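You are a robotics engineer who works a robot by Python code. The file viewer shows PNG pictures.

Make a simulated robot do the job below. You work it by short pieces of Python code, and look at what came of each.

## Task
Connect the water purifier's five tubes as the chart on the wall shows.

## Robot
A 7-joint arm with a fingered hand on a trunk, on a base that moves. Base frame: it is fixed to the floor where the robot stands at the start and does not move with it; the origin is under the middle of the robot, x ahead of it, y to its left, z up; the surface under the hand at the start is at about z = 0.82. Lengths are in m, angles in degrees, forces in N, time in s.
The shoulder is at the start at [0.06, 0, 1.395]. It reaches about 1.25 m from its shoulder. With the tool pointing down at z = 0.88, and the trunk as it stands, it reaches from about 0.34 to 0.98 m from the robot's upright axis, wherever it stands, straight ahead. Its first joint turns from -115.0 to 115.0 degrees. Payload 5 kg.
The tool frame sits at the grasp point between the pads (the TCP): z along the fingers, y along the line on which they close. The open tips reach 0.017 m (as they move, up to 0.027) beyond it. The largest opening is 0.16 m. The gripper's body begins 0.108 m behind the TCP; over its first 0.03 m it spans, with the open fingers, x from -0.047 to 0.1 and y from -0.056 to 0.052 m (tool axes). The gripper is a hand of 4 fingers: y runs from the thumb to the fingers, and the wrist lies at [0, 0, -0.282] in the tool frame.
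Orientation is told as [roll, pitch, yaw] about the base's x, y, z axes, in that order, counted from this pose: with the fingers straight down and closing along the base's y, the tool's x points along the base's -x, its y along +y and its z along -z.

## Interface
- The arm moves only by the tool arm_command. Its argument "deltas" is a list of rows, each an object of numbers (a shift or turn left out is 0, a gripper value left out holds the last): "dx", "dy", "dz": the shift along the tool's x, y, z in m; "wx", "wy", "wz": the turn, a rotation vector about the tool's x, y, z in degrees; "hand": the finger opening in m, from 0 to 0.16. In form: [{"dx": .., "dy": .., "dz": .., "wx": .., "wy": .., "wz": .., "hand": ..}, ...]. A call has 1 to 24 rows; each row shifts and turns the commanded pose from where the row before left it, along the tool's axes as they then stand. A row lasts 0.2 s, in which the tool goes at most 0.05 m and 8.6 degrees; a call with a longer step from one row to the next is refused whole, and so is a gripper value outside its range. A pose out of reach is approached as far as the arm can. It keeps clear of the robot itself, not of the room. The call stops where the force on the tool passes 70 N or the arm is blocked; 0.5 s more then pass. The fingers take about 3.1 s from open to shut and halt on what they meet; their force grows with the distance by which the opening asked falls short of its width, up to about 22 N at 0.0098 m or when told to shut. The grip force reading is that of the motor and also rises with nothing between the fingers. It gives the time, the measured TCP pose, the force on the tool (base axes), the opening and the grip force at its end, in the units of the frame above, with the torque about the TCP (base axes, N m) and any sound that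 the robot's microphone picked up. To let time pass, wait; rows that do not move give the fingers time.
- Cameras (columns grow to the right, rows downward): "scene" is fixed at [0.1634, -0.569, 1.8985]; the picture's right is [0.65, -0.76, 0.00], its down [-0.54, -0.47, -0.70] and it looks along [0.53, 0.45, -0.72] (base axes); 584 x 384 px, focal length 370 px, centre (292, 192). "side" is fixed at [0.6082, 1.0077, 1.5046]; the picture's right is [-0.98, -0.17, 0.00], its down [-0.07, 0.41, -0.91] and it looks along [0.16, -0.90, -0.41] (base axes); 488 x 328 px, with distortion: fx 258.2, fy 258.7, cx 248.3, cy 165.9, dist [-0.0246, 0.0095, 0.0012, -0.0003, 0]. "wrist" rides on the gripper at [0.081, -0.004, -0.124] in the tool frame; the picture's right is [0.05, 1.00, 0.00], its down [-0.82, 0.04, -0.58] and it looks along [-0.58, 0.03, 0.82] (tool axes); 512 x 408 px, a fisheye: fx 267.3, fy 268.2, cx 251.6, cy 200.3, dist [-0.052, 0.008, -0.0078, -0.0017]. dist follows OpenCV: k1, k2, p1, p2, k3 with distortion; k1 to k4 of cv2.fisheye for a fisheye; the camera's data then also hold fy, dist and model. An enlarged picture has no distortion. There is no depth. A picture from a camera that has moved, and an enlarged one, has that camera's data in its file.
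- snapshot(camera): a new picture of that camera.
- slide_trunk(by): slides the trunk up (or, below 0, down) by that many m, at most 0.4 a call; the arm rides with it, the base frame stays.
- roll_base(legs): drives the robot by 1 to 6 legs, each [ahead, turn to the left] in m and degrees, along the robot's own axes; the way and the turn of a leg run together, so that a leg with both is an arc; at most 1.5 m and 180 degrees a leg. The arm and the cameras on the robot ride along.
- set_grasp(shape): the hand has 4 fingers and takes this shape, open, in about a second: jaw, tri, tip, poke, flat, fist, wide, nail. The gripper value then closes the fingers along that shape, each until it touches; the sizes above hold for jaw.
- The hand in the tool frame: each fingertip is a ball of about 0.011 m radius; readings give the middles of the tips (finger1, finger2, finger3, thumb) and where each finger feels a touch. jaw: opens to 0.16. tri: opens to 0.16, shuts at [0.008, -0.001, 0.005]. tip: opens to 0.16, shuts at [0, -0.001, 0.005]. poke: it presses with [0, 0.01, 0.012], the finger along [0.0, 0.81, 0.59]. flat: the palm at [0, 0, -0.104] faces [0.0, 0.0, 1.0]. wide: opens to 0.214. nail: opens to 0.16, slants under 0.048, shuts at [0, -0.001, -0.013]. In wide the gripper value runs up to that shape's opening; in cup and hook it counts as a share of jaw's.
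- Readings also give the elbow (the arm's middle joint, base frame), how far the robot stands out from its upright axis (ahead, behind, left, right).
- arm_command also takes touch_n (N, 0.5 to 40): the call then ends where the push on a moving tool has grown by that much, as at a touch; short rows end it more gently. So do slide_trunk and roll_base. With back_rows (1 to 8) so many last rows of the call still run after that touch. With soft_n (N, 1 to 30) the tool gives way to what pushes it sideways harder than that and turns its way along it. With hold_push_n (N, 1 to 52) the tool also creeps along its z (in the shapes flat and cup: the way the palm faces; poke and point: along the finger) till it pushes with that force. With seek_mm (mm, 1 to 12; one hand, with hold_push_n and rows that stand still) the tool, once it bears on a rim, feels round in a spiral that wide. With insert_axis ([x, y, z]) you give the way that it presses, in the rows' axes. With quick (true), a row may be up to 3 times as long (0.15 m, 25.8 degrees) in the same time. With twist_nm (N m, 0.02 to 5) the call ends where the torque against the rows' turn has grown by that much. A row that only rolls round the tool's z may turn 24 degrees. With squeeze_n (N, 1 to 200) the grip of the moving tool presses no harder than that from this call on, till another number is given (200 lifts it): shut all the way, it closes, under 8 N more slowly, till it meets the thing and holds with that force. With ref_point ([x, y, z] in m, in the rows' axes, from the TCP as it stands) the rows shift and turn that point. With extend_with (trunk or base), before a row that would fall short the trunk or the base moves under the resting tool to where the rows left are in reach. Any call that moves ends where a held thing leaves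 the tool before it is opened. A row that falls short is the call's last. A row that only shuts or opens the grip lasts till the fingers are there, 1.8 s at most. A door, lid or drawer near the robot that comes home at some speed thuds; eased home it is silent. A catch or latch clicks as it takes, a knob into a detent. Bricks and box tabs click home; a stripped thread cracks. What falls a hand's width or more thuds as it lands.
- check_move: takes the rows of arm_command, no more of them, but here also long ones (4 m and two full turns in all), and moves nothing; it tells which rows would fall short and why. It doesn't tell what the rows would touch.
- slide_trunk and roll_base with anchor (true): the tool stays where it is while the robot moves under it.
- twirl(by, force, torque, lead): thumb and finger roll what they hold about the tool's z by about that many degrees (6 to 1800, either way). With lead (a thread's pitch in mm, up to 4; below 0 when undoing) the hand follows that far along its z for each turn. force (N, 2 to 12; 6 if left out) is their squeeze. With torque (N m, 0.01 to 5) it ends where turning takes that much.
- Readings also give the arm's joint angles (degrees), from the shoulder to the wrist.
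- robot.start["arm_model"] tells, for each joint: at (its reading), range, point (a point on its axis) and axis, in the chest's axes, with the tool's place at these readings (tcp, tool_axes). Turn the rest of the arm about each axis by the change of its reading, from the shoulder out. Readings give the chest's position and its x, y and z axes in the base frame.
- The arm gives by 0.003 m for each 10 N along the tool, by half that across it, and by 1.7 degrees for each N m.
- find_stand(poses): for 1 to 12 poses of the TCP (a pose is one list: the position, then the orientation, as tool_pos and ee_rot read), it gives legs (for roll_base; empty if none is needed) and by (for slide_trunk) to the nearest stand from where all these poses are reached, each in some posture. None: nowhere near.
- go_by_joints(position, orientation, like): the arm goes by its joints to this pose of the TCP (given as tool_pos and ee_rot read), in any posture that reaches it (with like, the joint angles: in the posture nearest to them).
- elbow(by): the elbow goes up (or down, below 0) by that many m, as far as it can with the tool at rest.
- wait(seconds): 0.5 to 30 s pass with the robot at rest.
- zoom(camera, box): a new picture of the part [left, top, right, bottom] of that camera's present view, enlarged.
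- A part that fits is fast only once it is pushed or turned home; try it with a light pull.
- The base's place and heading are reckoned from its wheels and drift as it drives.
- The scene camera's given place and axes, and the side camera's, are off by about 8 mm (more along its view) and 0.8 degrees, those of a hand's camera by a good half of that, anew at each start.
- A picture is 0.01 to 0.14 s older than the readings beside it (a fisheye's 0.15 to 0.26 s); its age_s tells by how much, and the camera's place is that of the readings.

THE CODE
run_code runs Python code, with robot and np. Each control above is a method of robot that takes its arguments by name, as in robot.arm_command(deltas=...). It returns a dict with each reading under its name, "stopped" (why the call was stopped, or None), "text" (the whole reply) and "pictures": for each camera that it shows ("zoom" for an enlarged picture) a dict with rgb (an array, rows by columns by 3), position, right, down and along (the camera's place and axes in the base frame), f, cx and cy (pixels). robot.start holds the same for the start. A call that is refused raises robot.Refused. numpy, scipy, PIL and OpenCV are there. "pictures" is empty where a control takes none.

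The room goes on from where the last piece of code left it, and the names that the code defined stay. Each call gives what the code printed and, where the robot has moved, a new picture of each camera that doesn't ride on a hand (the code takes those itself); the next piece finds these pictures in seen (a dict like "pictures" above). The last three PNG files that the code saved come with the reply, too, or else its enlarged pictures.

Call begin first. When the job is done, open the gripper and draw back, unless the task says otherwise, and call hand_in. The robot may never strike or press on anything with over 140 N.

Request:
begin()

```text
The code runs in /workdir/runs/start0.
clock: 0.0
tool_pos: [0.6811, -0.1476, 1.4491]
ee_rot: [0.0, 0.1, 0.0]
wrist_force: [0.4, 1.6, 0.7]
wrist_torque: [0.02, 0.02, 0.03]
gripper_width: 0.16
finger_force: 0.1
shape: jaw
fingertips: [[0.0302, 0.0901, 0.0065], [-0.0001, 0.0896, 0.0076], [-0.0298, 0.0905, 0.0066], [0.0006, -0.0916, 0.004]]
joint angles: [16.5, 17.9, 4.0, 93.3, -1.3, 68.9, -102.2]
elbow: [0.2471, -0.0527, 1.8575]
trunk travel left (down, up): [-0.75, 0.24]
robot x, y, heading: [0.0003, -0.0027, -0.1]
stands out: [0.737, 0.31, 0.35, 0.35]
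chest position: [0.0004, -0.0001, 1.3966]
chest axes: [[1.0, 0.0, -0.0001], [0.0, 1.0, 0.0], [0.0001, 0.0, 1.0]]
at 0 s; pictures: scene, side
```

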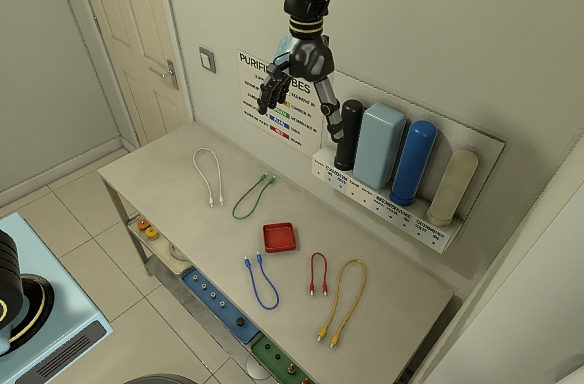

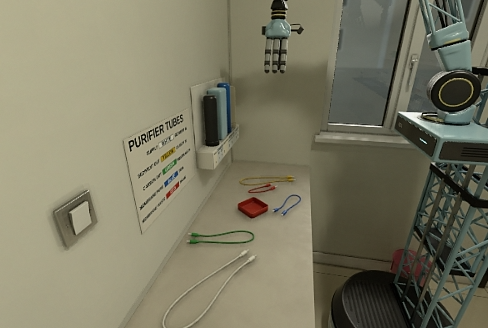

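```python
from PIL import Image
import os
print(robot.start.keys())
print(robot.start['arm_model'])
def sv(p,name):
    Image.fromarray(np.asarray(p['rgb']).astype(np.uint8)).save(name)
r=robot.zoom(camera='scene',box=[225,40,345,160]); sv(r['pictures']['zoom'],'a.png'); print({k:v for k,v in r['pictures']['zoom'].items() if k!='rgb'}, r['pictures']['zoom']['rgb'].shape)
r=robot.zoom(camera='scene',box=[300,140,460,260]); sv(r['pictures']['zoom'],'b.png')
r=robot.zoom(camera='side',box=[115,105,205,235]); sv(r['pictures']['zoom'],'c.png')
```

```text
dict_keys(['stopped', 'text', 'clock', 'tool_pos', 'ee_rot', 'wrist_force', 'wrist_torque', 'gripper_width', 'finger_force', 'shape', 'fingertips', 'joint angles', 'elbow', 'trunk travel left (down, up)', 'robot x, y, heading', 'stands out', 'chest position', 'chest axes', 'pictures', 'arm_model'])
{'at': [16.51, 17.87, 3.97, 93.27, -1.33, 68.9, -102.21], 'range': [[-112.0, 112.0], [-18.0, 155.0], [-147.0, 147.0], [2.0, 147.0], [-164.0, 164.0], [-115.0, 115.0], [-172.0, 172.0]], 'point': [[0.0599, 0.0, -0.0999], [0.0599, 0.0, 0.0001], [0.104, -0.0131, 0.1426], [0.2469, -0.0524, 0.462], [0.3963, -0.0859, 0.4492], [0.682, -0.1479, 0.3365], [0.682, -0.148, 0.2665]], 'axis': [[0.0001, 0.0, -1.0], [0.2842, 0.9588, 0.0001], [0.2941, -0.0872, 0.9518], [0.2203, 0.9752, 0.0213], [0.9117, -0.1981, -0.3599], [0.2122, 0.9772, -0.0003], [0.0001, -0.0003, -1.0]], 'slides': [False, False, False, False, False, False, False], 'tcp': [0.682, -0.148, 0.0547], 'tool_axes': [[-1.0, 0.0008, -0.0001], [0.0008, 1.0, -0.0003], [0.0001, -0.0003, -1.0]]}
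{'position': array([ 0.1634, -0.569 ,  1.8985]), 'right': array([ 0.6529, -0.7574,  0.    ]), 'down': array([-0.5434, -0.4684, -0.6966]), 'along': array([ 0.5276,  0.4549, -0.7174]), 'f': 1185.1, 'cx': 314.4, 'cy': 486.4, 'age_s': 0.062} (384, 584, 3)
at 0 s; pictures: a.png, b.png, c.png
```

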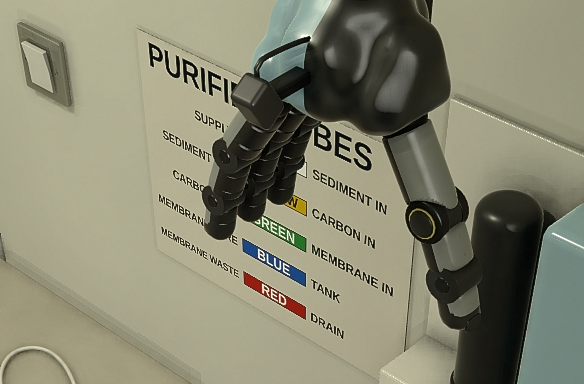

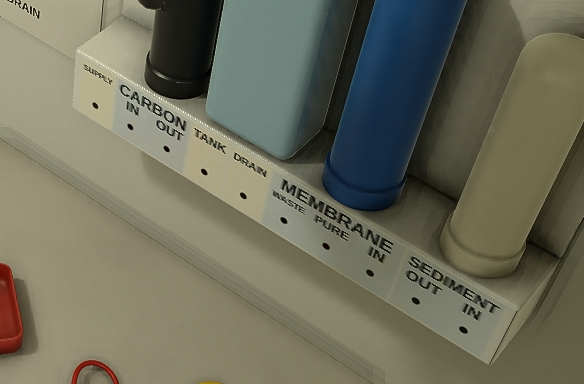

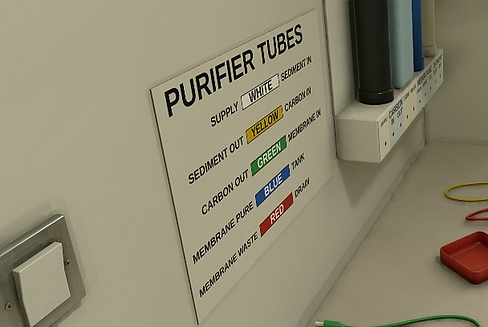

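```python
r=robot.zoom(camera='scene',box=[180,135,300,225]); sv(r['pictures']['zoom'],'a.png')
r=robot.zoom(camera='scene',box=[230,215,380,355]); sv(r['pictures']['zoom'],'b.png')
r=robot.snapshot(camera='wrist'); sv(r['pictures']['wrist'],'c.png'); print({k:v for k,v in r['pictures']['wrist'].items() if k!='rgb'})
print(r['text'])
```

```text
{'position': array([ 0.6003, -0.153 ,  1.5731]), 'right': array([-0.0507,  0.9987, -0.0013]), 'down': array([0.8154, 0.0421, 0.5775]), 'along': array([ 0.5768,  0.0283, -0.8164]), 'f': 267.3, 'cx': 251.6, 'cy': 200.3, 'fy': 268.2, 'dist': array([-0.052 ,  0.008 , -0.0078, -0.0017]), 'model': 'fisheye', 'age_s': 0.236}
taken
at 0 s; pictures: a.png, b.png, c.png
```

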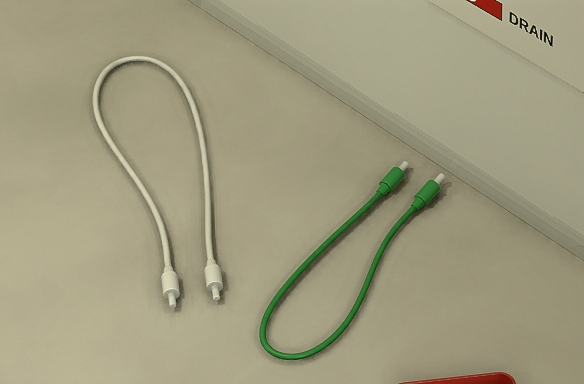

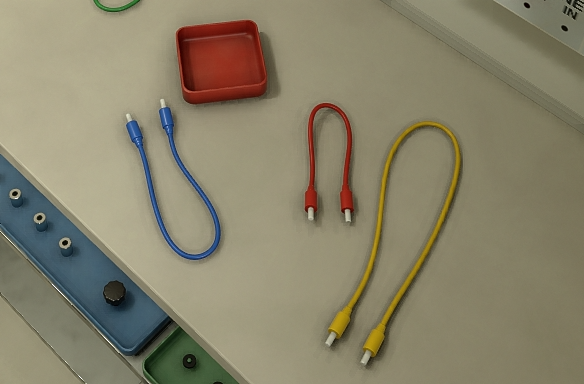

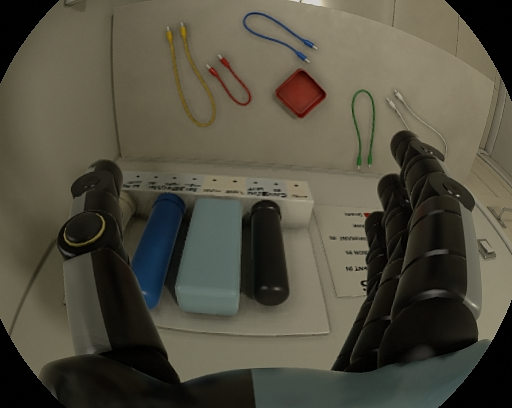

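```python
import cv2
from scipy.spatial.transform import Rotation as Rot
np.set_printoptions(precision=4,suppress=True,linewidth=150)
R0=np.diag([-1.,1,-1])
def Rof(e): return Rot.from_euler('xyz',e,degrees=True).as_matrix()@R0
def eof(R): return Rot.from_matrix(R@R0.T).as_euler('xyz',degrees=True)
def camR(p):
    M=np.array([p['right'],p['down'],p['along']]).T
    u,s,vt=np.linalg.svd(M); return u@vt
def ray(p,uv):
    u,v=uv; fy=p.get('fy',p['f'])
    K=np.array([[p['f'],0,p['cx']],[0,fy,p['cy']],[0,0,1.]])
    if p.get('model')=='fisheye':
        q=cv2.fisheye.undistortPoints(np.array([[[u,v]]],float),K,np.array(p['dist'],float))[0,0]
    elif 'dist' in p and p['dist'] is not None:
        q=cv2.undistortPoints(np.array([[[u,v]]],float),K,np.array(p['dist'],float))[0,0]
    else: q=[(u-p['cx'])/p['f'],(v-p['cy'])/fy]
    d=camR(p)@np.array([q[0],q[1],1.]); return np.array(p['position'],float),d/np.linalg.norm(d)
def proj(p,P):
    P=np.atleast_2d(P); q=(P-np.array(p['position']))@camR(p); fy=p.get('fy',p['f'])
    K=np.array([[p['f'],0,p['cx']],[0,fy,p['cy']],[0,0,1.]])
    if p.get('model')=='fisheye':
        o=cv2.fisheye.projectPoints(q[None].astype(float),np.zeros(3),np.zeros(3),K,np.array(p['dist'],float))[0][0]
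    else:
        o=cv2.projectPoints(q.astype(float),np.zeros(3),np.zeros(3),K,np.array(p.get('dist',np.zeros(5)),float))[0][:,0]
    return o if len(o)>1 else o[0]
def onplane(p,uv,val,ax=2):
    o,d=ray(p,uv); return o+d*(val-o[ax])/d[ax]
def tri(obs):
    A=np.zeros((3,3));b=np.zeros(3);rs=[]
    for p,uv in obs:
        o,d=ray(p,uv);M=np.eye(3)-np.outer(d,d);A+=M;b+=M@o;rs.append((o,M))
    X=np.linalg.solve(A,b); return X,[round(float(np.linalg.norm(M@(X-o))),4) for o,M in rs]
def zm(cam,box,name=None):
    p=robot.zoom(camera=cam,box=[float(b) for b in box])['pictures']['zoom']
    if name: sv(p,name)
    return p
def snap(cam,name=None):
    p=robot.snapshot(camera=cam)['pictures'][cam]
    if name: sv(p,name)
    return p
Z1=zm('scene',[300,140,460,260])
Z2=zm('wrist',[110,120,330,230],'a.png'); print({k:v for k,v in Z2.items() if k!='rgb'})
Z3=zm('wrist',[150,0,340,150],'b.png')
Z4=zm('side',[180,115,260,175],'c.png')
```

```text
{'position': array([ 0.6003, -0.153 ,  1.5731]), 'right': array([-0.0507,  0.9987, -0.0013]), 'down': array([0.8154, 0.0421, 0.5775]), 'along': array([ 0.5768,  0.0283, -0.8164]), 'f': 546.3, 'cx': 339.7, 'cy': 317.7, 'age_s': 0.236}
at 0 s; pictures: a.png, b.png, c.png
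```

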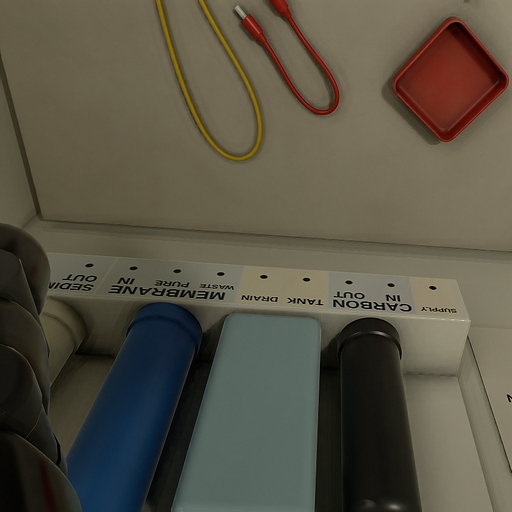

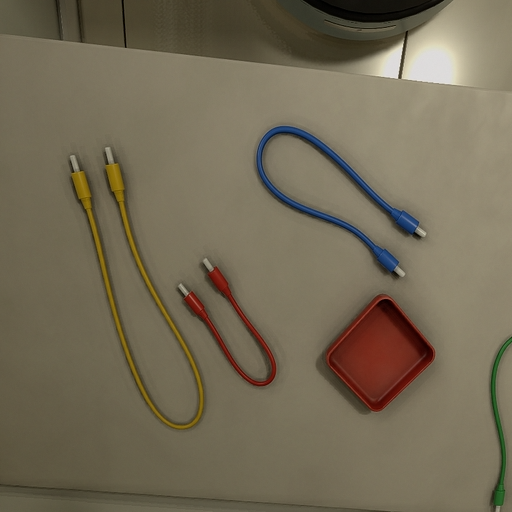

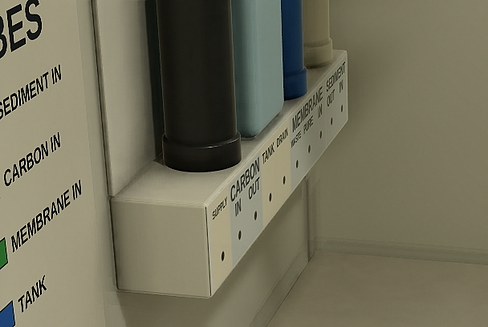

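```python
sc=[(95,105),(130,127),(166,149),(204,172),(243,196),(284,220),(326,246),(370,273),(416,300),(463,330)]
wr=[(432,287),(391,285),(348,282),(306,279),(263,277),(220,274),(177,271),(133,268),(89,265)]
sd=[(223,256),(240,235),(255,215),(270,197),(284,179)]
for i in range(9):
    print(i,tri([(Z1,sc[i]),(Z2,wr[i])]), tri([(Z1,sc[i]),(Z2,wr[i]),(Z4,sd[i])]) if i<5 else '')
Z5=zm('scene',[230,215,380,355]); Z6=zm('scene',[180,135,300,225])
for n,a,b in [('y1tip',(329,344),(73,156)),('y2tip',(364,362),(108,148)),('r1',(311,219),(205,259)),('r2',(349,220),(181,285)),('b1',(128,115),(425,235)),('b2',(162,100),(403,275))]:
    print(n,tri([(Z5,a),(Z3,b)]))
for n,uv in [('w1',(173,305)),('w1b',(169,268)),('w2',(217,300)),('w2b',(212,262)),('g1',(406,163)),('g1b',(381,193)),('g2',(442,175)),('g2b',(417,207))]:
    print(n,onplane(Z6,uv,0.828))
```

```text
0 (array([ 0.9326, -0.0279,  1.0304]), [0.0016, 0.0016]) (array([ 0.9348, -0.0282,  1.0332]), [0.0048, 0.0021, 0.0068])
1 (array([ 0.9332, -0.0754,  1.0277]), [0.0024, 0.0024]) (array([ 0.9339, -0.0763,  1.0324]), [0.0058, 0.0012, 0.0068])
2 (array([ 0.928 , -0.1259,  1.0324]), [0.0031, 0.0031]) (array([ 0.933 , -0.1252,  1.0318]), [0.0065, 0.0024, 0.0075])
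3 (array([ 0.926 , -0.1745,  1.0328]), [0.0032, 0.0032]) (array([ 0.9319, -0.1737,  1.031 ]), [0.0066, 0.0026, 0.0074])
4 (array([ 0.9239, -0.2233,  1.0342]), [0.0042, 0.0042]) (array([ 0.9308, -0.2226,  1.0312]), [0.0076, 0.0031, 0.0075])
5 (array([ 0.9211, -0.2717,  1.0363]), [0.0041, 0.0041]) 
6 (array([ 0.919 , -0.3198,  1.0367]), [0.0045, 0.0045]) 
7 (array([ 0.9164, -0.3681,  1.0379]), [0.005, 0.005]) 
8 (array([ 0.914 , -0.4158,  1.0396]), [0.0049, 0.0049]) 
y1tip (array([ 0.5468, -0.3602,  0.8703]), [0.0187, 0.0187])
y2tip (array([ 0.5573, -0.3642,  0.7943]), [0.0139, 0.0139])
r1 (array([ 0.6483, -0.2378,  0.8309]), [0.0027, 0.0027])
r2 (array([ 0.6786, -0.27  ,  0.8253]), [0.0026, 0.0026])
b1 (array([0.6113, 0.0283, 0.8255]), [0.0015, 0.0015])
b2 (array([0.6537, 0.009 , 0.8303]), [0.0019, 0.0019])
w1 [0.6888 0.2935 0.828 ]
w1b [0.7169 0.3317 0.828 ]
w2 [0.7191 0.2678 0.828 ]
w2b [0.7481 0.3072 0.828 ]
g1 [0.9648 0.2634 0.828 ]
g1b [0.9178 0.2523 0.828 ]
g2 [0.9754 0.2246 0.828 ]
g2b [0.9265 0.2124 0.828 ]
at 0 s; pictures: 012_zoom.png, 013_zoom.png
```

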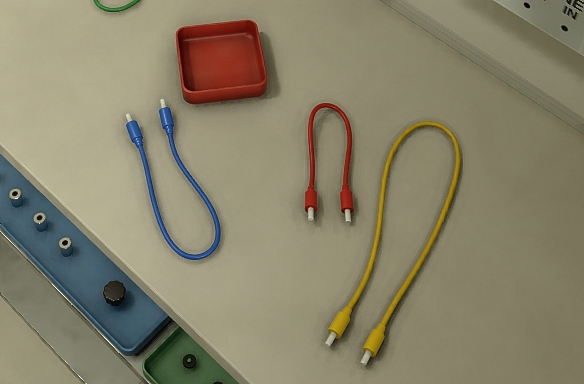

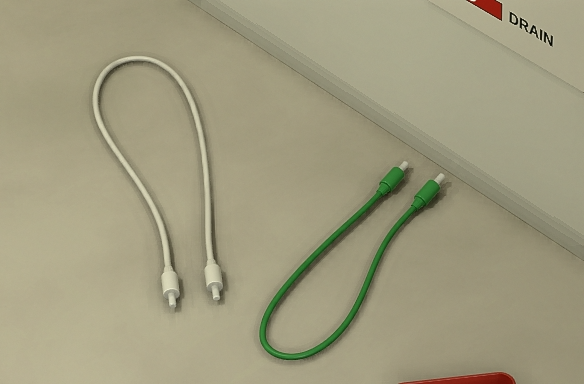

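```python
ims=[]
for sh in ['tri','tip','nail']:
    r=robot.set_grasp(shape=sh); print(sh,r['fingertips'])
    for w in [0.04,0.018]:
        r=robot.arm_command(deltas=[{'hand':w}]*2); print(w,r['gripper_width'],r['fingertips'],r['clock'], list(r['pictures'].keys()))
    a=snap('wrist')['rgb']; b=zm('side',[245,0,325,80])['rgb']; c=zm('scene',[250,30,360,140])['rgb']
    H=408
    f=lambda im: cv2.resize(np.asarray(im),(int(im.shape[1]*H/im.shape[0]),H))
    Image.fromarray(np.hstack([f(a),f(b),f(c)])).save(sh+'.png')
print(r['text'])
```

```text
tri [[0.0302, 0.0901, 0.0065], [-0.0001, 0.0896, 0.0076], [-0.0299, 0.124, -0.0142], [-0.0003, -0.0932, 0.004]]
0.04 0.0399 [[0.03, 0.0282, 0.0054], [-0.0002, 0.0289, 0.0063], [-0.0301, 0.1214, -0.0118], [0.0003, -0.0326, 0.004]] 4.0 []
0.018 0.0171 [[0.0304, 0.0192, 0.0063], [0.0006, 0.0192, 0.0064], [-0.0301, 0.1247, -0.0156], [-0.0005, -0.0206, 0.0047]] 6.0 []
tip [[0.0302, 0.1155, -0.0074], [-0.0005, 0.0892, 0.0063], [-0.0301, 0.1247, -0.0156], [0.0, -0.0879, 0.0059]]
0.04 0.0401 [[0.0299, 0.1237, -0.0148], [0.0001, 0.0298, 0.0065], [-0.0298, 0.1242, -0.0146], [0.0009, -0.0333, 0.0041]] 10.2 []
0.018 0.0193 [[0.0291, 0.1249, -0.0151], [-0.0002, 0.0191, 0.0062], [-0.03, 0.1246, -0.0143], [0.0004, -0.0217, 0.0041]] 11.9 []
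nail [[0.0291, 0.1249, -0.0151], [0.0006, 0.0883, 0.0069], [-0.03, 0.1246, -0.0143], [0.0002, -0.0888, 0.0059]]
0.04 0.0389 [[0.03, 0.1203, -0.0113], [0.0001, 0.0295, -0.0116], [-0.0299, 0.1208, -0.0109], [0.0004, -0.0329, -0.0136]] 16.1 []
0.018 0.0178 [[0.0296, 0.1217, -0.0116], [0.0001, 0.0171, -0.0127], [-0.0302, 0.1218, -0.0109], [0.0004, -0.022, -0.0158]] 17.8 []
clock: 17.8
tool_pos: [0.6812, -0.1476, 1.4491]
ee_rot: [0.0, 0.1, 0.0]
wrist_force: [-0.4, 0.5, 0.3]
mean force: [-0.17, 0.16, 0.12]
wrist_torque: [-0.01, 0.01, -0.04]
gripper_width: 0.0178
finger_force: 0.0
shape: nail
fingertips: [[0.0296, 0.1217, -0.0116], [0.0001, 0.0171, -0.0127], [-0.0302, 0.1218, -0.0109], [0.0004, -0.022, -0.0158]]
joint angles: [16.5, 17.9, 4.0, 93.3, -1.3, 68.9, -102.2]
elbow: [0.2471, -0.0527, 1.8575]
joints allow a turn about the tool's z of: [330.0, -80.0]
trunk travel left (down, up): [-0.75, 0.24]
robot x, y, heading: [0.0003, -0.0027, -0.1]
stands out: [0.737, 0.31, 0.35, 0.35]
chest position: [0.0004, -0.0001, 1.3966]
chest axes: [[1.0, 0.0, -0.0001], [0.0, 1.0, 0.0], [0.0001, 0.0, 1.0]]
at 18 s; pictures: scene, side, tri.png, tip.png, nail.png
```

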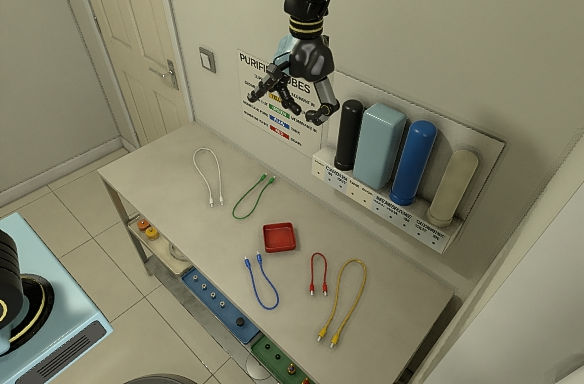

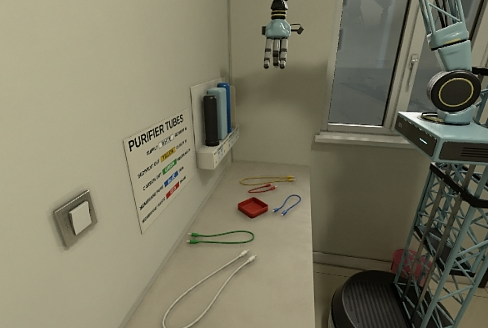

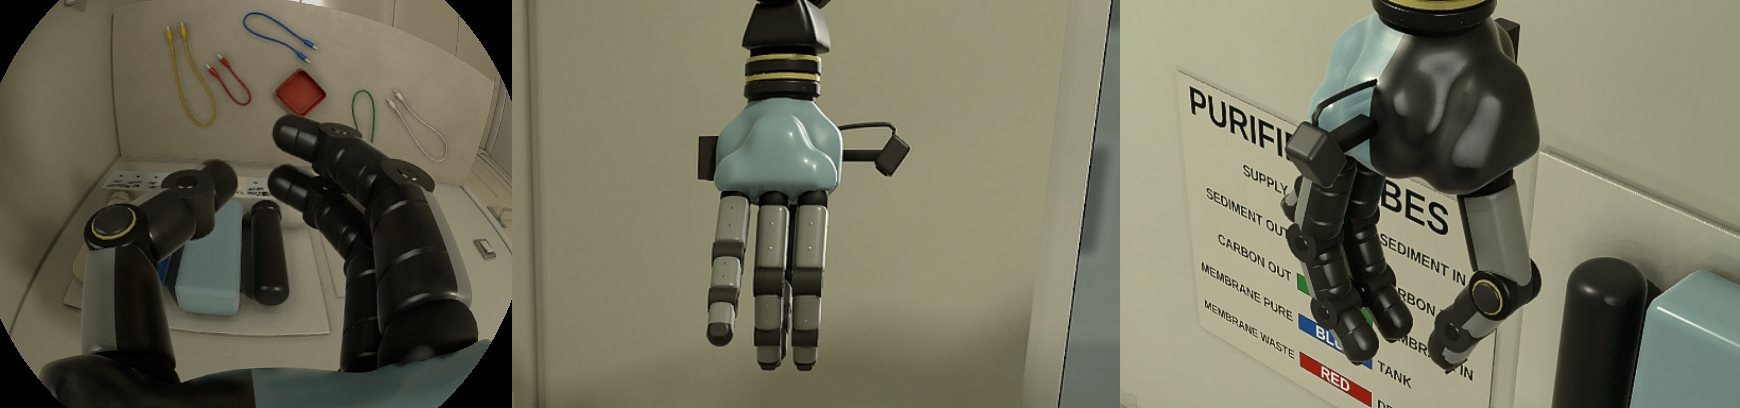

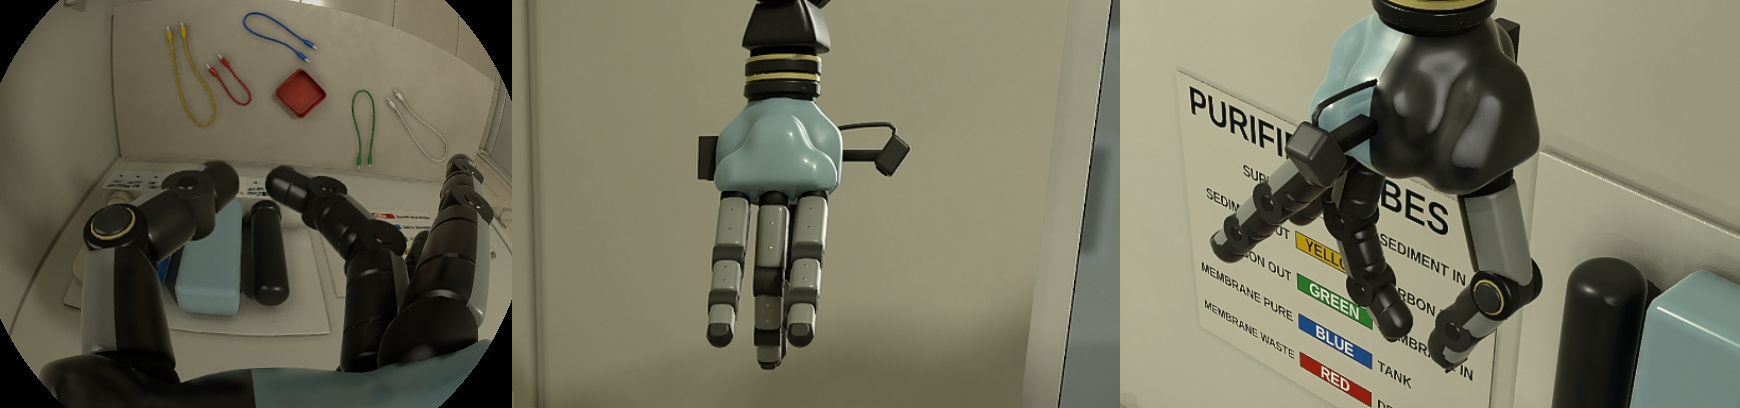

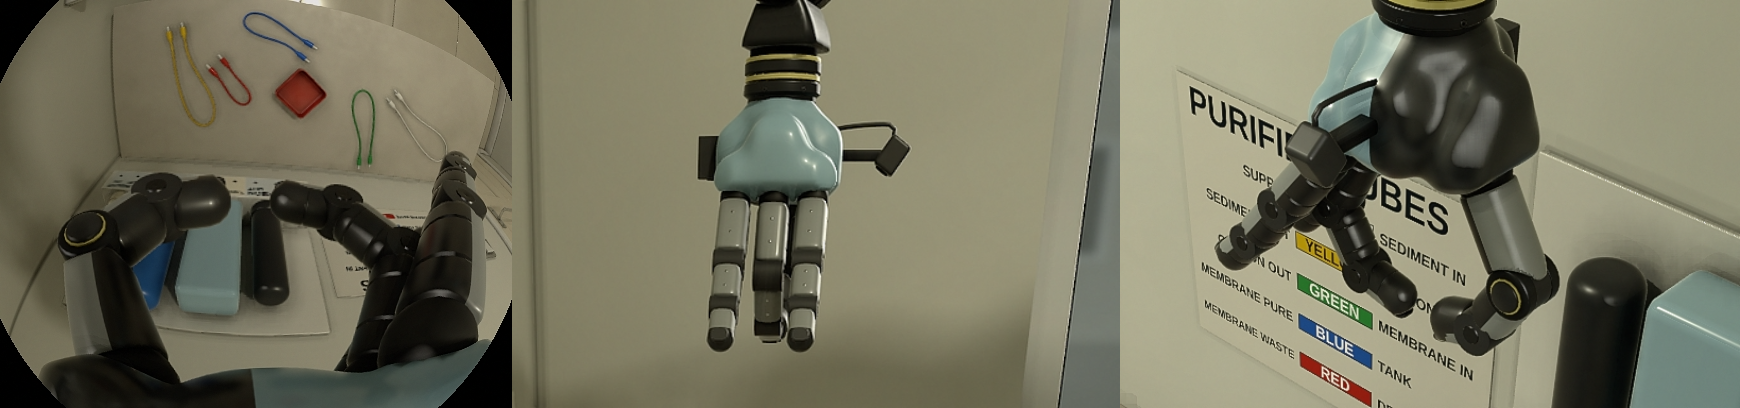

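```python
S={'r':r}
def upd(r):
    S['r']=r; return r
def pose():
    r=S['r']; return np.array(r['tool_pos'],float),Rof(r['ee_rot'])
def brief(r=None):
    r=r or S['r']
    ks=['clock','stopped','tool_pos','ee_rot','wrist_force','mean force','gripper_width','finger_force','joint angles']
    print(' | '.join(f"{k}={r[k]}" for k in ks if k in r and r[k] is not None))
    for k in r:
        if any(s in k.lower() for s in ['sound','touch','heard']): print('   ',k,r[k])
def mkrows(p0,Ra,p1,Rb,step=0.03,ang=6.,minrows=1):
    rv=Rot.from_matrix(Ra.T@Rb).as_rotvec()
    n=int(max(minrows,np.ceil(np.linalg.norm(p1-p0)/step),np.ceil(np.degrees(np.linalg.norm(rv))/ang)))
    rows=[];R=Ra.copy();dR=Rot.from_rotvec(rv/n).as_matrix();w=np.degrees(rv/n)
    for i in range(n):
        d=R.T@((p1-p0)/n)
        rows.append(dict(dx=float(d[0]),dy=float(d[1]),dz=float(d[2]),wx=float(w[0]),wy=float(w[1]),wz=float(w[2])))
        R=R@dR
    return rows
def toR(e):
    e=np.array(e,float); return e if e.shape==(3,3) else Rof(e)
def goto(p=None,e=None,step=0.03,ang=6.,quiet=False,**kw):
    p0,Ra=pose(); p=p0 if p is None else np.array(p,float); Rb=Ra if e is None else toR(e)
    rows=mkrows(p0,Ra,p,Rb,step,ang)
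    for i in range(0,len(rows),24):
        r=upd(robot.arm_command(deltas=rows[i:i+24],**kw))
        if r['stopped']: break
    if not quiet or r['stopped']: brief()
    return r
def rel(d,**kw):
    return goto(pose()[0]+np.array(d,float),None,**kw)
def chk(p,e):
    p0,Ra=pose(); rows=mkrows(p0,Ra,np.array(p,float),toR(e),0.1,15)
    r=robot.check_move(deltas=rows); print(r['text']); return r
def hand(w,n=2,**kw):
    r=upd(robot.arm_command(deltas=[{'hand':w}]*n,**kw)); return r
upd(robot.set_grasp(shape='tip')); hand(0.05)
chk([0.78,-0.25,1.10],[0,-45,0])
```

```text
every row is in reach
fingertips at the last pose, as now bent (base frame): [[0.75, -0.127, 1.09], [0.786, -0.216, 1.097], [0.792, -0.126, 1.133], [0.784, -0.289, 1.098]]
at 22 s; pictures: scene, side
```

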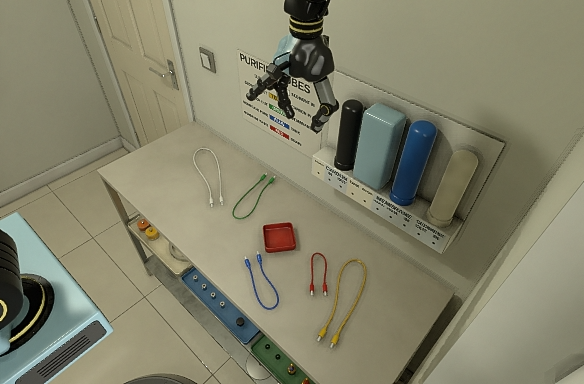

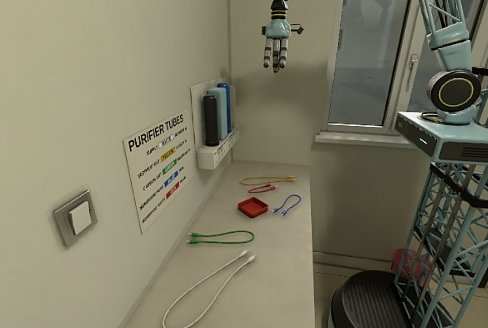

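```python
hand(0.12)
goto([0.80,-0.25,1.08],[0,-45,0])
W1=snap('wrist','a.png')
W1z=zm('wrist',[126,75,376,325],'b.png')
print(S['r']['text'])
```

```text
clock=26.8 | tool_pos=[0.8028, -0.2511, 1.0812] | ee_rot=[-0.2, -44.8, -0.1] | wrist_force=[-0.6, -0.5, 0.9] | gripper_width=0.1179 | finger_force=0.0 | joint angles=[50.9, 54.0, 33.0, 112.0, 0.0, -18.8, -128.9]
clock: 26.8
tool_pos: [0.8028, -0.2511, 1.0812]
ee_rot: [-0.2, -44.8, -0.1]
wrist_force: [-0.6, -0.5, 0.9]
wrist_torque: [0.0, 0.0, -0.03]
gripper_width: 0.1179
finger_force: 0.0
shape: tip
fingertips: [[0.0292, 0.1249, -0.0155], [-0.0001, 0.0696, 0.0054], [-0.0301, 0.125, -0.0153], [0.0, -0.0718, 0.0042]]
joint angles: [50.9, 54.0, 33.0, 112.0, 0.0, -18.8, -128.9]
elbow: [0.3465, -0.3171, 1.6596]
joints allow a turn about the tool's z of: [230.0, -180.0]
trunk travel left (down, up): [-0.75, 0.24]
robot x, y, heading: [0.0003, -0.0027, -0.1]
stands out: [0.832, 0.31, 0.35, 0.403]
chest position: [0.0002, -0.0006, 1.3966]
chest axes: [[1.0, 0.0001, 0.0001], [-0.0001, 1.0, 0.0004], [-0.0001, -0.0004, 1.0]]
at 27 s; pictures: scene, side, a.png, b.png
```

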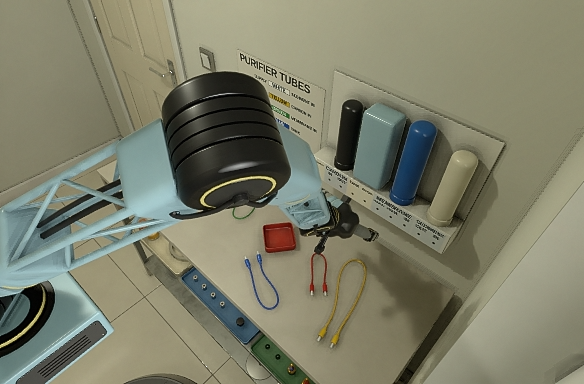

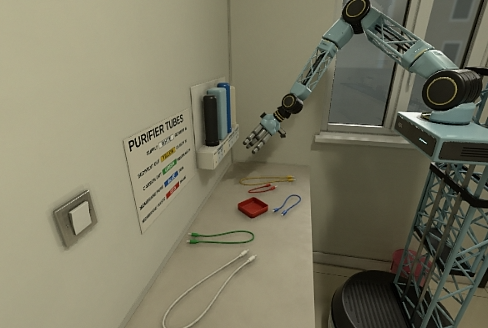

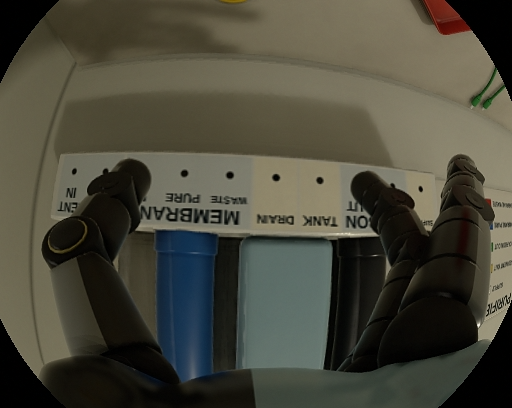

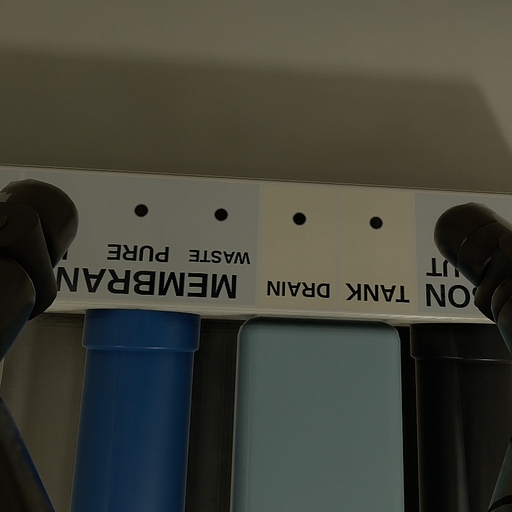

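```python
PORT=np.array([[0.932,-0.027-0.0495*i,1.031] for i in range(10)])
def findholes(p,PORT,show=None):
    g=cv2.cvtColor(np.asarray(p['rgb']).astype(np.uint8),cv2.COLOR_RGB2GRAY).astype(np.float32)
    out={}
    for i,P in enumerate(PORT):
        q=(P-p['position'])@camR(p)
        if q[2]<0.03: continue
        uv=proj(p,P); rad=0.004*p['f']/q[2]; W=int(rad*4)
        u,v=int(uv[0]),int(uv[1])
        if u-W<0 or v-W<0 or u+W>=g.shape[1] or v+W>=g.shape[0]: continue
        sub=g[v-W:v+W+1,u-W:u+W+1]; bg=np.percentile(sub,70); lo=np.percentile(sub,0.5)
        if bg<45: continue
        m=(sub<(bg+lo)/2).astype(np.uint8)
        n,lab,st,cen=cv2.connectedComponentsWithStats(m)
        best=None
        for k in range(1,n):
            x,y,w,h,a=st[k]
            if x==0 or y==0 or x+w==m.shape[1] or y+h==m.shape[0]: continue
            if not 0.55<a/(np.pi*rad*rad)<1.7: continue
            if a/(w*h)<0.66 or not 0.55<w/h<1.8: continue
            d=np.hypot(cen[k][0]-W,cen[k][1]-W)
            if best is None or d<best[0]: best=(d,cen[k]+[u-W,v-W],np.sqrt(a/np.pi)/rad*0.004)
        if best: out[i]=(best[1],best[2])
    return out
OBS=[]
def collect():
    p0,R=pose(); w=snap('wrist'); got={}
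    for box in ([30,80,250,300],[150,80,370,300],[260,80,480,300]):
        z=zm('wrist',box)
        for i,(uv,rad) in findholes(z,PORT).items():
            OBS.append((i,uv,{k:v for k,v in z.items() if k!='rgb'},p0,R)); got[i]=(np.round(uv-proj(z,PORT[i]),1),round(rad,4))
    print(got); return w
collect()
for p,e in [([0.86,-0.25,1.05],[0,-45,0]),([0.85,-0.12,1.05],[0,-45,0]),([0.85,-0.37,1.05],[0,-45,0]),([0.85,-0.27,1.05],[0,-25,0]),([0.85,-0.27,1.04],[0,-45,25]),([0.85,-0.23,1.04],[0,-45,-25]),([0.85,-0.25,1.03],[0,-60,0])]:
    goto(p,e); robot.wait(seconds=0.5); upd(robot.wait(seconds=0.5)); w=collect()
sv(w,'a.png')
```

```text
{5: (array([4.8, 9.9]), np.float64(0.0039)), 6: (array([3.6, 9.4]), np.float64(0.004)), 9: (array([-4.7,  5.2]), np.float64(0.0041)), 3: (array([2.8, 7.3]), np.float64(0.0038)), 4: (array([ 5. , 10.3]), np.float64(0.0039)), 0: (array([-2.7,  7.9]), np.float64(0.0038))}
clock=27.9 | tool_pos=[0.8583, -0.249, 1.0504] | ee_rot=[0.2, -45.2, 0.0] | wrist_force=[-0.9, 0.6, 0.4] | gripper_width=0.1179 | finger_force=0.1 | joint angles=[46.9, 59.6, 32.0, 103.1, 2.0, -16.4, -131.1]
{5: (array([12. , 23.9]), np.float64(0.004)), 6: (array([ 8., 24.]), np.float64(0.004)), 8: (array([-4.7, 16.8]), np.float64(0.0042)), 9: (array([-12.4,  16.7]), np.float64(0.0042)), 3: (array([ 9.8, 16.1]), np.float64(0.0039)), 4: (array([ 9.6, 16.1]), np.float64(0.004)), 1: (array([ 6.7, 15.6]), np.float64(0.0038))}
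clock=30.4 | tool_pos=[0.8511, -0.119, 1.0488] | ee_rot=[0.1, -45.2, 0.1] | wrist_force=[-0.3, 0.3, -0.3] | gripper_width=0.1179 | finger_force=0.1 | joint angles=[34.7, 56.5, 28.9, 110.3, 10.9, -26.2, -128.8]
{6: (array([-8.5, 18.8]), np.float64(0.0042)), 7: (array([-14.9,  18.7]), np.float64(0.0043)), 0: (array([ 2.3, 25.9]), np.float64(0.0038)), 1: (array([ 4. , 26.1]), np.float64(0.0038)), 2: (array([ 4.3, 26.2]), np.float64(0.0039)), 3: (array([ 3. , 26.3]), np.float64(0.004))}
clock=33.7 | tool_pos=[0.8473, -0.3717, 1.0521] | ee_rot=[0.2, -45.0, -0.3] | wrist_force=[-0.7, 0.8, -0.4] | gripper_width=0.1179 | finger_force=0.1 | joint angles=[57.2, 63.1, 35.4, 95.4, -8.6, -6.9, -129.8]
{8: (array([19.6, 23.5]), np.float64(0.0041)), 7: (array([24. , 23.8]), np.float64(0.004))}
clock=36.7 | tool_pos=[0.8493, -0.2675, 1.0485] | ee_rot=[0.0, -25.3, -0.2] | wrist_force=[0.3, -0.3, -1.2] | gripper_width=0.1179 | finger_force=0.0 | joint angles=[30.1, 53.9, 11.8, 92.6, 4.5, 10.9, -119.0]
{6: (array([ 9.3, 19.5]), np.float64(0.004)), 9: (array([-13.9,  11.8]), np.float64(0.0042)), 3: (array([14. , 14.7]), np.float64(0.0039)), 4: (array([12.6, 14.1]), np.float64(0.004)), 5: (array([14.8, 20.3]), np.float64(0.0039))}
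clock=39.5 | tool_pos=[0.8506, -0.2725, 1.0422] | ee_rot=[0.1, -44.9, 25.4] | wrist_force=[0.7, -0.6, -0.1] | gripper_width=0.1179 | finger_force=0.0 | joint angles=[62.7, 71.6, 48.6, 93.0, -15.1, 9.1, -150.1]
{5: (array([19.3, 26.6]), np.float64(0.0039)), 6: (array([14.4, 21. ]), np.float64(0.0041)), 8: (array([ 6.8, 26.4]), np.float64(0.0048)), 1: (array([ 4.7, 12. ]), np.float64(0.0032)), 2: (array([ 7. , 13.4]), np.float64(0.0034)), 3: (array([ 9.3, 14.7]), np.float64(0.0035)), 4: (array([17., 24.]), np.float64(0.0036))}
clock=42.8 | tool_pos=[0.8513, -0.2281, 1.0388] | ee_rot=[0.0, -45.2, -25.1] | wrist_force=[0.3, -0.5, -0.2] | gripper_width=0.1179 | finger_force=0.1 | joint angles=[31.6, 56.8, 23.2, 106.2, 34.3, -33.4, -129.1]
{6: (array([ 1. , 22.3]), np.float64(0.0037)), 7: (array([-3.9, 20.6]), np.float64(0.0037)), 3: (array([16.3, 29.5]), np.float64(0.0042)), 4: (array([ 7.5, 18.1]), np.float64(0.0041)), 5: (array([ 6.2, 24.4]), np.float64(0.0039))}
clock=45.7 | tool_pos=[0.8506, -0.2526, 1.0308] | ee_rot=[0.5, -60.4, -0.8] | wrist_force=[0.2, -0.3, 0.5] | gripper_width=0.1179 | finger_force=0.1 | joint angles=[54.1, 68.7, 36.3, 106.9, -18.2, -35.9, -123.6]
{}
at 47 s; pictures: scene, side, a.png
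```

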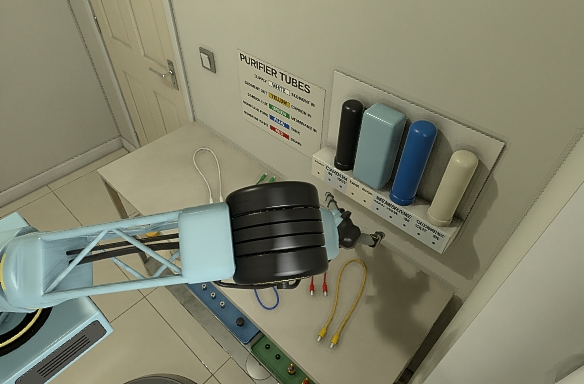

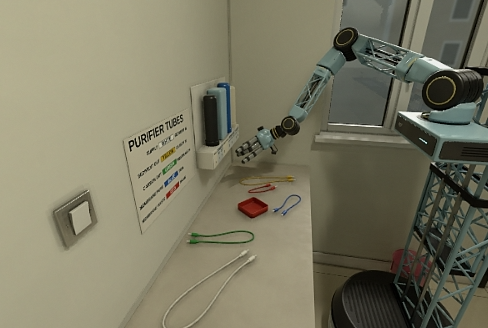

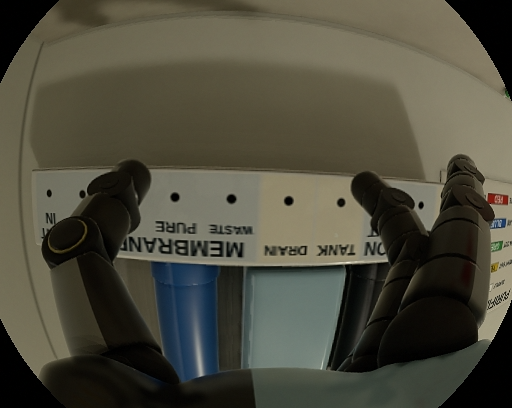

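```python
from scipy.optimize import least_squares
def corr(p,c):
    q=dict(p); Rc=camR(p); Rn=Rc@Rot.from_rotvec(c[3:6]).as_matrix()
    q['position']=np.array(p['position'])+Rc@c[:3]; q['right'],q['down'],q['along']=Rn[:,0],Rn[:,1],Rn[:,2]
    return q
def res(x,prior=True):
    c=x[:6];o=x[6:9];d=x[9:12];out=[]
    for i,uv,p,p0,R in OBS:
        q=corr(p,c);P=o+d*i; dist=(P-q['position'])@q['along']
        out+=list((proj(q,P)-uv)/p['f']*dist/0.0007)
    if prior: out+=list(c[:3]/0.004)+list(c[3:]/0.008)
    return np.array(out)
x0=np.r_[np.zeros(6),PORT[0],0,-0.0495,0]
sol=least_squares(res,x0,loss='soft_l1',x_scale=0.001); x=sol.x
print(x[:3],np.degrees(x[3:6]),x[6:9],x[9:12]); print(np.std(res(x,False))*0.7,'mm')
cov=np.linalg.inv(sol.jac.T@sol.jac); print(np.sqrt(np.diag(cov)))
rr=res(x,False).reshape(-1,2)*0.7
for o,e in zip(OBS,rr): print(o[0],o[3],np.round(e,2))
```

```text
[-0.0064  0.0007  0.0024] [-0.7662  0.7673  0.3025] [ 0.9299 -0.0317  1.0471] [-0.001  -0.0479 -0.0002]
1.1241359886851279 mm
[0.0019 0.0021 0.0009 0.005  0.006  0.0026 0.0015 0.0014 0.0023 0.0003 0.0001 0.0001]
5 [ 0.8028 -0.2511  1.0812] [1.86 3.2 ]
6 [ 0.8028 -0.2511  1.0812] [1.36 3.14]
9 [ 0.8028 -0.2511  1.0812] [-0.18  3.35]
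3 [ 0.8028 -0.2511  1.0812] [2.42 3.  ]
4 [ 0.8028 -0.2511  1.0812] [2.15 3.08]
5 [ 0.8028 -0.2511  1.0812] [1.86 3.1 ]
6 [ 0.8028 -0.2511  1.0812] [1.45 3.15]
0 [ 0.8028 -0.2511  1.0812] [2.91 2.89]
3 [ 0.8028 -0.2511  1.0812] [2.44 3.07]
5 [ 0.8586 -0.2486  1.0501] [0.23 0.34]
6 [ 0.8586 -0.2486  1.0501] [0.13 0.25]
8 [ 0.8586 -0.2486  1.0501] [0.06 0.26]
9 [ 0.8586 -0.2486  1.0501] [-0.02  0.17]
3 [ 0.8586 -0.2486  1.0501] [0.14 0.39]
4 [ 0.8586 -0.2486  1.0501] [0.18 0.39]
5 [ 0.8586 -0.2486  1.0501] [0.19 0.33]
6 [ 0.8586 -0.2486  1.0501] [0.16 0.24]
1 [ 0.8586 -0.2486  1.0501] [0.14 0.62]
3 [ 0.8586 -0.2486  1.0501] [0.2  0.46]
4 [ 0.8586 -0.2486  1.0501] [0.23 0.48]
6 [ 0.8511 -0.1193  1.0488] [-1.62 -0.33]
7 [ 0.8511 -0.1193  1.0488] [-1.99 -0.37]
0 [ 0.8511 -0.1193  1.0488] [-0.42 -0.3 ]
1 [ 0.8511 -0.1193  1.0488] [-0.47 -0.3 ]
2 [ 0.8511 -0.1193  1.0488] [-0.62 -0.28]
3 [ 0.8511 -0.1193  1.0488] [-0.78 -0.3 ]
8 [ 0.8485 -0.3721  1.0524] [-0.52 -0.89]
7 [ 0.8485 -0.3721  1.0524] [-0.77 -0.98]
8 [ 0.8485 -0.3721  1.0524] [-0.54 -0.93]
6 [ 0.8484 -0.2679  1.0473] [ 0.33 -0.37]
9 [ 0.8484 -0.2679  1.0473] [0.79 0.01]
3 [ 0.8484 -0.2679  1.0473] [-0.11 -0.69]
4 [ 0.8484 -0.2679  1.0473] [ 0.06 -0.58]
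5 [ 0.8484 -0.2679  1.0473] [ 0.23 -0.5 ]
6 [ 0.8484 -0.2679  1.0473] [ 0.33 -0.37]
3 [ 0.8484 -0.2679  1.0473] [ 0.04 -0.65]
4 [ 0.8484 -0.2679  1.0473] [ 0.16 -0.45]
5 [ 0.8498 -0.2712  1.043 ] [-0.28  0.16]
6 [ 0.8498 -0.2712  1.043 ] [-0.42  0.42]
8 [ 0.8498 -0.2712  1.043 ] [-0.97  0.63]
1 [ 0.8498 -0.2712  1.043 ] [-0.32 -0.45]
2 [ 0.8498 -0.2712  1.043 ] [-0.3  -0.37]
3 [ 0.8498 -0.2712  1.043 ] [-0.25 -0.26]
4 [ 0.8498 -0.2712  1.043 ] [-0.28 -0.03]
5 [ 0.8498 -0.2712  1.043 ] [-0.31  0.17]
1 [ 0.8498 -0.2712  1.043 ] [-0.24 -0.32]
2 [ 0.8498 -0.2712  1.043 ] [-0.17 -0.29]
3 [ 0.8498 -0.2712  1.043 ] [-0.15 -0.1 ]
6 [ 0.8514 -0.2276  1.0386] [ 0.11 -0.54]
7 [ 0.8514 -0.2276  1.0386] [ 0.53 -0.62]
3 [ 0.8514 -0.2276  1.0386] [-1.29 -0.16]
4 [ 0.8514 -0.2276  1.0386] [-0.68 -0.29]
5 [ 0.8514 -0.2276  1.0386] [-0.26 -0.44]
6 [ 0.8514 -0.2276  1.0386] [ 0.14 -0.56]
7 [ 0.8514 -0.2276  1.0386] [ 0.39 -0.67]
4 [ 0.8514 -0.2276  1.0386] [-0.59 -0.19]
at 47 s; pictures: none, as the robot has not moved
```

```python
def fit():
    keys=[];idx=[]
    for o in OBS:
        k=tuple(np.round(o[3],5))
        if k not in keys: keys.append(k)
        idx.append(keys.index(k))
    def res2(x,prior=True):
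        c=x[:6];o=x[6:9];d=np.r_[x[9:11],0];out=[];pp=x[11:].reshape(-1,6)
        for (i,uv,p,p0,R),k in zip(OBS,idx):
            q=corr(p,c);P=o+d*i
            P=p0+Rot.from_rotvec(pp[k,3:]).apply(P-p0)+pp[k,:3]
            Q=(P-q['position'])@camR(q)
            out+=list((Q[:2]/Q[2]*p['f']+[p['cx'],p['cy']]-uv)/0.5)
        if prior: out+=list(c[:3]/0.003)+list(c[3:]/0.006)+list((pp/np.array([.001]*3+[.004]*3)).ravel())
        return np.array(out)
    x0=np.r_[np.zeros(6),0.93,-0.03,1.04,0,-0.048,np.zeros(6*len(keys))]
    sol=least_squares(res2,x0,x_scale=0.001,loss='soft_l1'); x=sol.x
    print(x[:3],np.degrees(x[3:6]),x[6:9],x[9:11]); print(np.std(res2(x,False))*0.5,'px')
    cov=np.linalg.inv(sol.jac.T@sol.jac); print(np.sqrt(np.diag(cov))[:11])
    pp=x[11:].reshape(-1,6); print(np.c_[pp[:,:3]*1000,np.degrees(pp[:,3:])])
    return x
for i,uv in enumerate(wr):
    OBS.append((i,np.array(uv,float),{k:v for k,v in Z2.items() if k!='rgb'},np.array(robot.start['tool_pos']),Rof(robot.start['ee_rot'])))
x=fit()
CC=x[:6]; PORT=np.array([x[6:9]+i*np.r_[x[9:11],0] for i in range(10)]); print(PORT)
```

```text
[-0.0016  0.0019  0.0028] [-0.22    0.3164  0.1702] [ 0.9311 -0.0287  1.0453] [-0.0013 -0.0479]
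0.1269263980473631 px
[0.0019 0.0023 0.0018 0.0038 0.0036 0.0019 0.0017 0.002  0.0022 0.0002 0.0002]
[[ 1.3369 -2.7487 -3.8736  0.0658  0.0844  0.0321]
 [ 0.1792 -0.1862 -0.3893 -0.0948  0.0238 -0.0502]
 [ 0.1105  0.5664  0.4044 -0.03   -0.0263  0.0237]
 [ 0.0274  0.4599  0.4964  0.0069 -0.0304  0.0273]
 [-0.1792 -0.1472  0.3734 -0.0676 -0.0224 -0.0544]
 [-0.8975  0.0439 -0.248  -0.0325  0.016  -0.0141]
 [-0.2257  0.6198  0.3407  0.0459 -0.0247  0.0047]
 [-0.0526 -0.2163  0.079  -0.0714  0.0014 -0.0282]]
[[ 0.9311 -0.0287  1.0453]
 [ 0.9297 -0.0766  1.0453]
 [ 0.9284 -0.1245  1.0453]
 [ 0.9271 -0.1724  1.0453]
 [ 0.9258 -0.2203  1.0453]
 [ 0.9245 -0.2682  1.0453]
 [ 0.9231 -0.3161  1.0453]
 [ 0.9218 -0.364   1.0453]
 [ 0.9205 -0.4119  1.0453]
 [ 0.9192 -0.4598  1.0453]]
at 47 s; pictures: none, as the robot has not moved
```

```python
goto([0.70,-0.27,1.0],[0,0,0])
goto([0.69,-0.255,0.92],[0,15,0])
A1=corr(snap('wrist','a.png'),CC)
uv=proj(A1,[0.67,-0.25,0.829]); print(uv)
A1z=corr(zm('wrist',[uv[0]-70,uv[1]-70,uv[0]+70,uv[1]+70],'b.png'),CC)
```

```text
clock=49.5 | tool_pos=[0.7001, -0.27, 1.0016] | ee_rot=[-0.1, 0.0, 0.3] | wrist_force=[-0.1, 1.1, -0.3] | gripper_width=0.1179 | finger_force=0.1 | joint angles=[21.1, 53.2, -2.3, 96.7, 3.4, 30.1, -115.8]
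clock=50.6 | tool_pos=[0.6879, -0.2557, 0.9189] | ee_rot=[0.1, 15.2, -0.3] | wrist_force=[-0.8, 0.3, -0.4] | gripper_width=0.1179 | finger_force=0.0 | joint angles=[16.2, 65.8, -5.9, 83.2, 0.7, 45.6, -109.5]
[258.8689 135.3519]
at 51 s; pictures: scene, side, a.png, b.png
```

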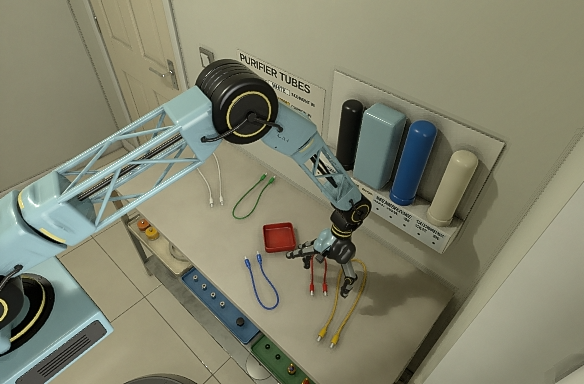

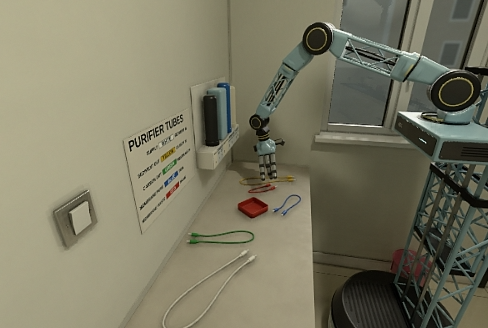

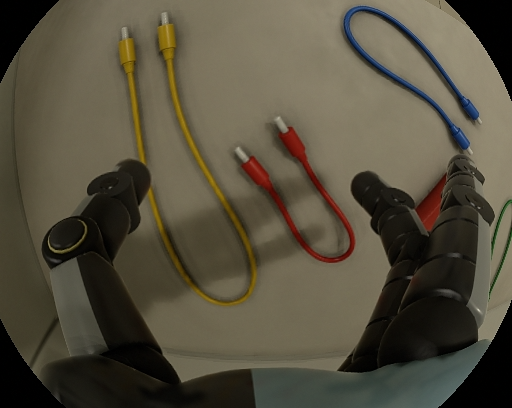

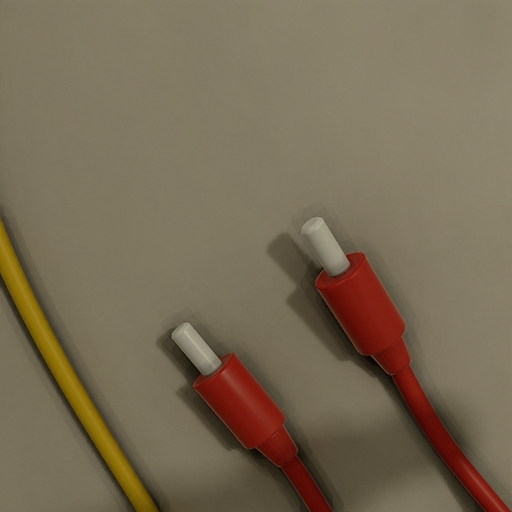

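```python
OBS=[o for o in OBS if abs(o[3][0]-0.8028)>1e-4]
x=fit()
CC=x[:6]; PORT=np.array([x[6:9]+i*np.r_[x[9:11],0] for i in range(10)]); print(PORT)
def settle(t=0.8): return upd(robot.wait(seconds=t))
def wsnap(name=None): return corr(snap('wrist',name),CC)
def wzoom(c,h,name=None):
    c=np.array(c,float)
    if len(c)==3: c=proj(wsnap(),c)
    c=np.array([np.clip(c[0],h,512-h),np.clip(c[1],h,408-h)])
    return corr(zm('wrist',[c[0]-h,c[1]-h,c[0]+h,c[1]+h],name),CC)
settle(); brief()
A1=wsnap(); A1z=wzoom([0.68,-0.245,0.829],50,'a.png')
goto([0.72,-0.19,0.93],[0,25,0]); settle()
A2=wsnap('c.png'); A2z=wzoom([0.68,-0.245,0.829],50,'b.png')
```

```text
[-0.0017  0.0012  0.0027] [-0.2103  0.2872  0.1959] [ 0.9309 -0.0285  1.0449] [-0.0014 -0.0479]
0.1327088171934896 px
[0.0018 0.0022 0.0017 0.0038 0.0037 0.002  0.0017 0.0019 0.0021 0.0002 0.0002]
[[ 0.4041 -0.3602 -0.5877 -0.0755  0.0312 -0.0335]
 [ 0.2374  0.2746  0.2114 -0.0109 -0.0152  0.0376]
 [ 0.1586  0.4255  0.3347  0.014  -0.0226  0.0268]
 [-0.1417 -0.3054  0.2708 -0.0618 -0.0162 -0.0458]
 [-0.5669 -0.1657 -0.4418 -0.0199  0.0274 -0.0019]
 [-0.073   0.5116  0.1713  0.0666 -0.0137  0.0188]
 [-0.0581 -0.3353 -0.0415 -0.1082  0.0306 -0.0347]]
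[[ 0.9309 -0.0285  1.0449]
 [ 0.9296 -0.0765  1.0449]
 [ 0.9282 -0.1244  1.0449]
 [ 0.9268 -0.1724  1.0449]
 [ 0.9255 -0.2203  1.0449]
 [ 0.9241 -0.2682  1.0449]
 [ 0.9228 -0.3162  1.0449]
 [ 0.9214 -0.3641  1.0449]
 [ 0.92   -0.4121  1.0449]
 [ 0.9187 -0.46    1.0449]]
clock=51.4 | tool_pos=[0.688, -0.2555, 0.9187] | ee_rot=[0.0, 15.1, -0.3] | wrist_force=[-0.5, 0.2, 0.9] | mean force=[-0.31, -0.04, -0.13] | gripper_width=0.1179 | finger_force=0.0 | joint angles=[16.1, 65.7, -5.9, 83.4, 0.7, 45.4, -109.5]
clock=52.4 | tool_pos=[0.7203, -0.1883, 0.9298] | ee_rot=[-0.2, 25.1, 0.1] | wrist_force=[-0.5, -0.7, -0.5] | gripper_width=0.1179 | finger_force=0.1 | joint angles=[10.0, 70.5, -6.1, 71.8, -0.2, 62.2, -103.4]
at 53 s; pictures: scene, side, a.png, c.png, b.png
```

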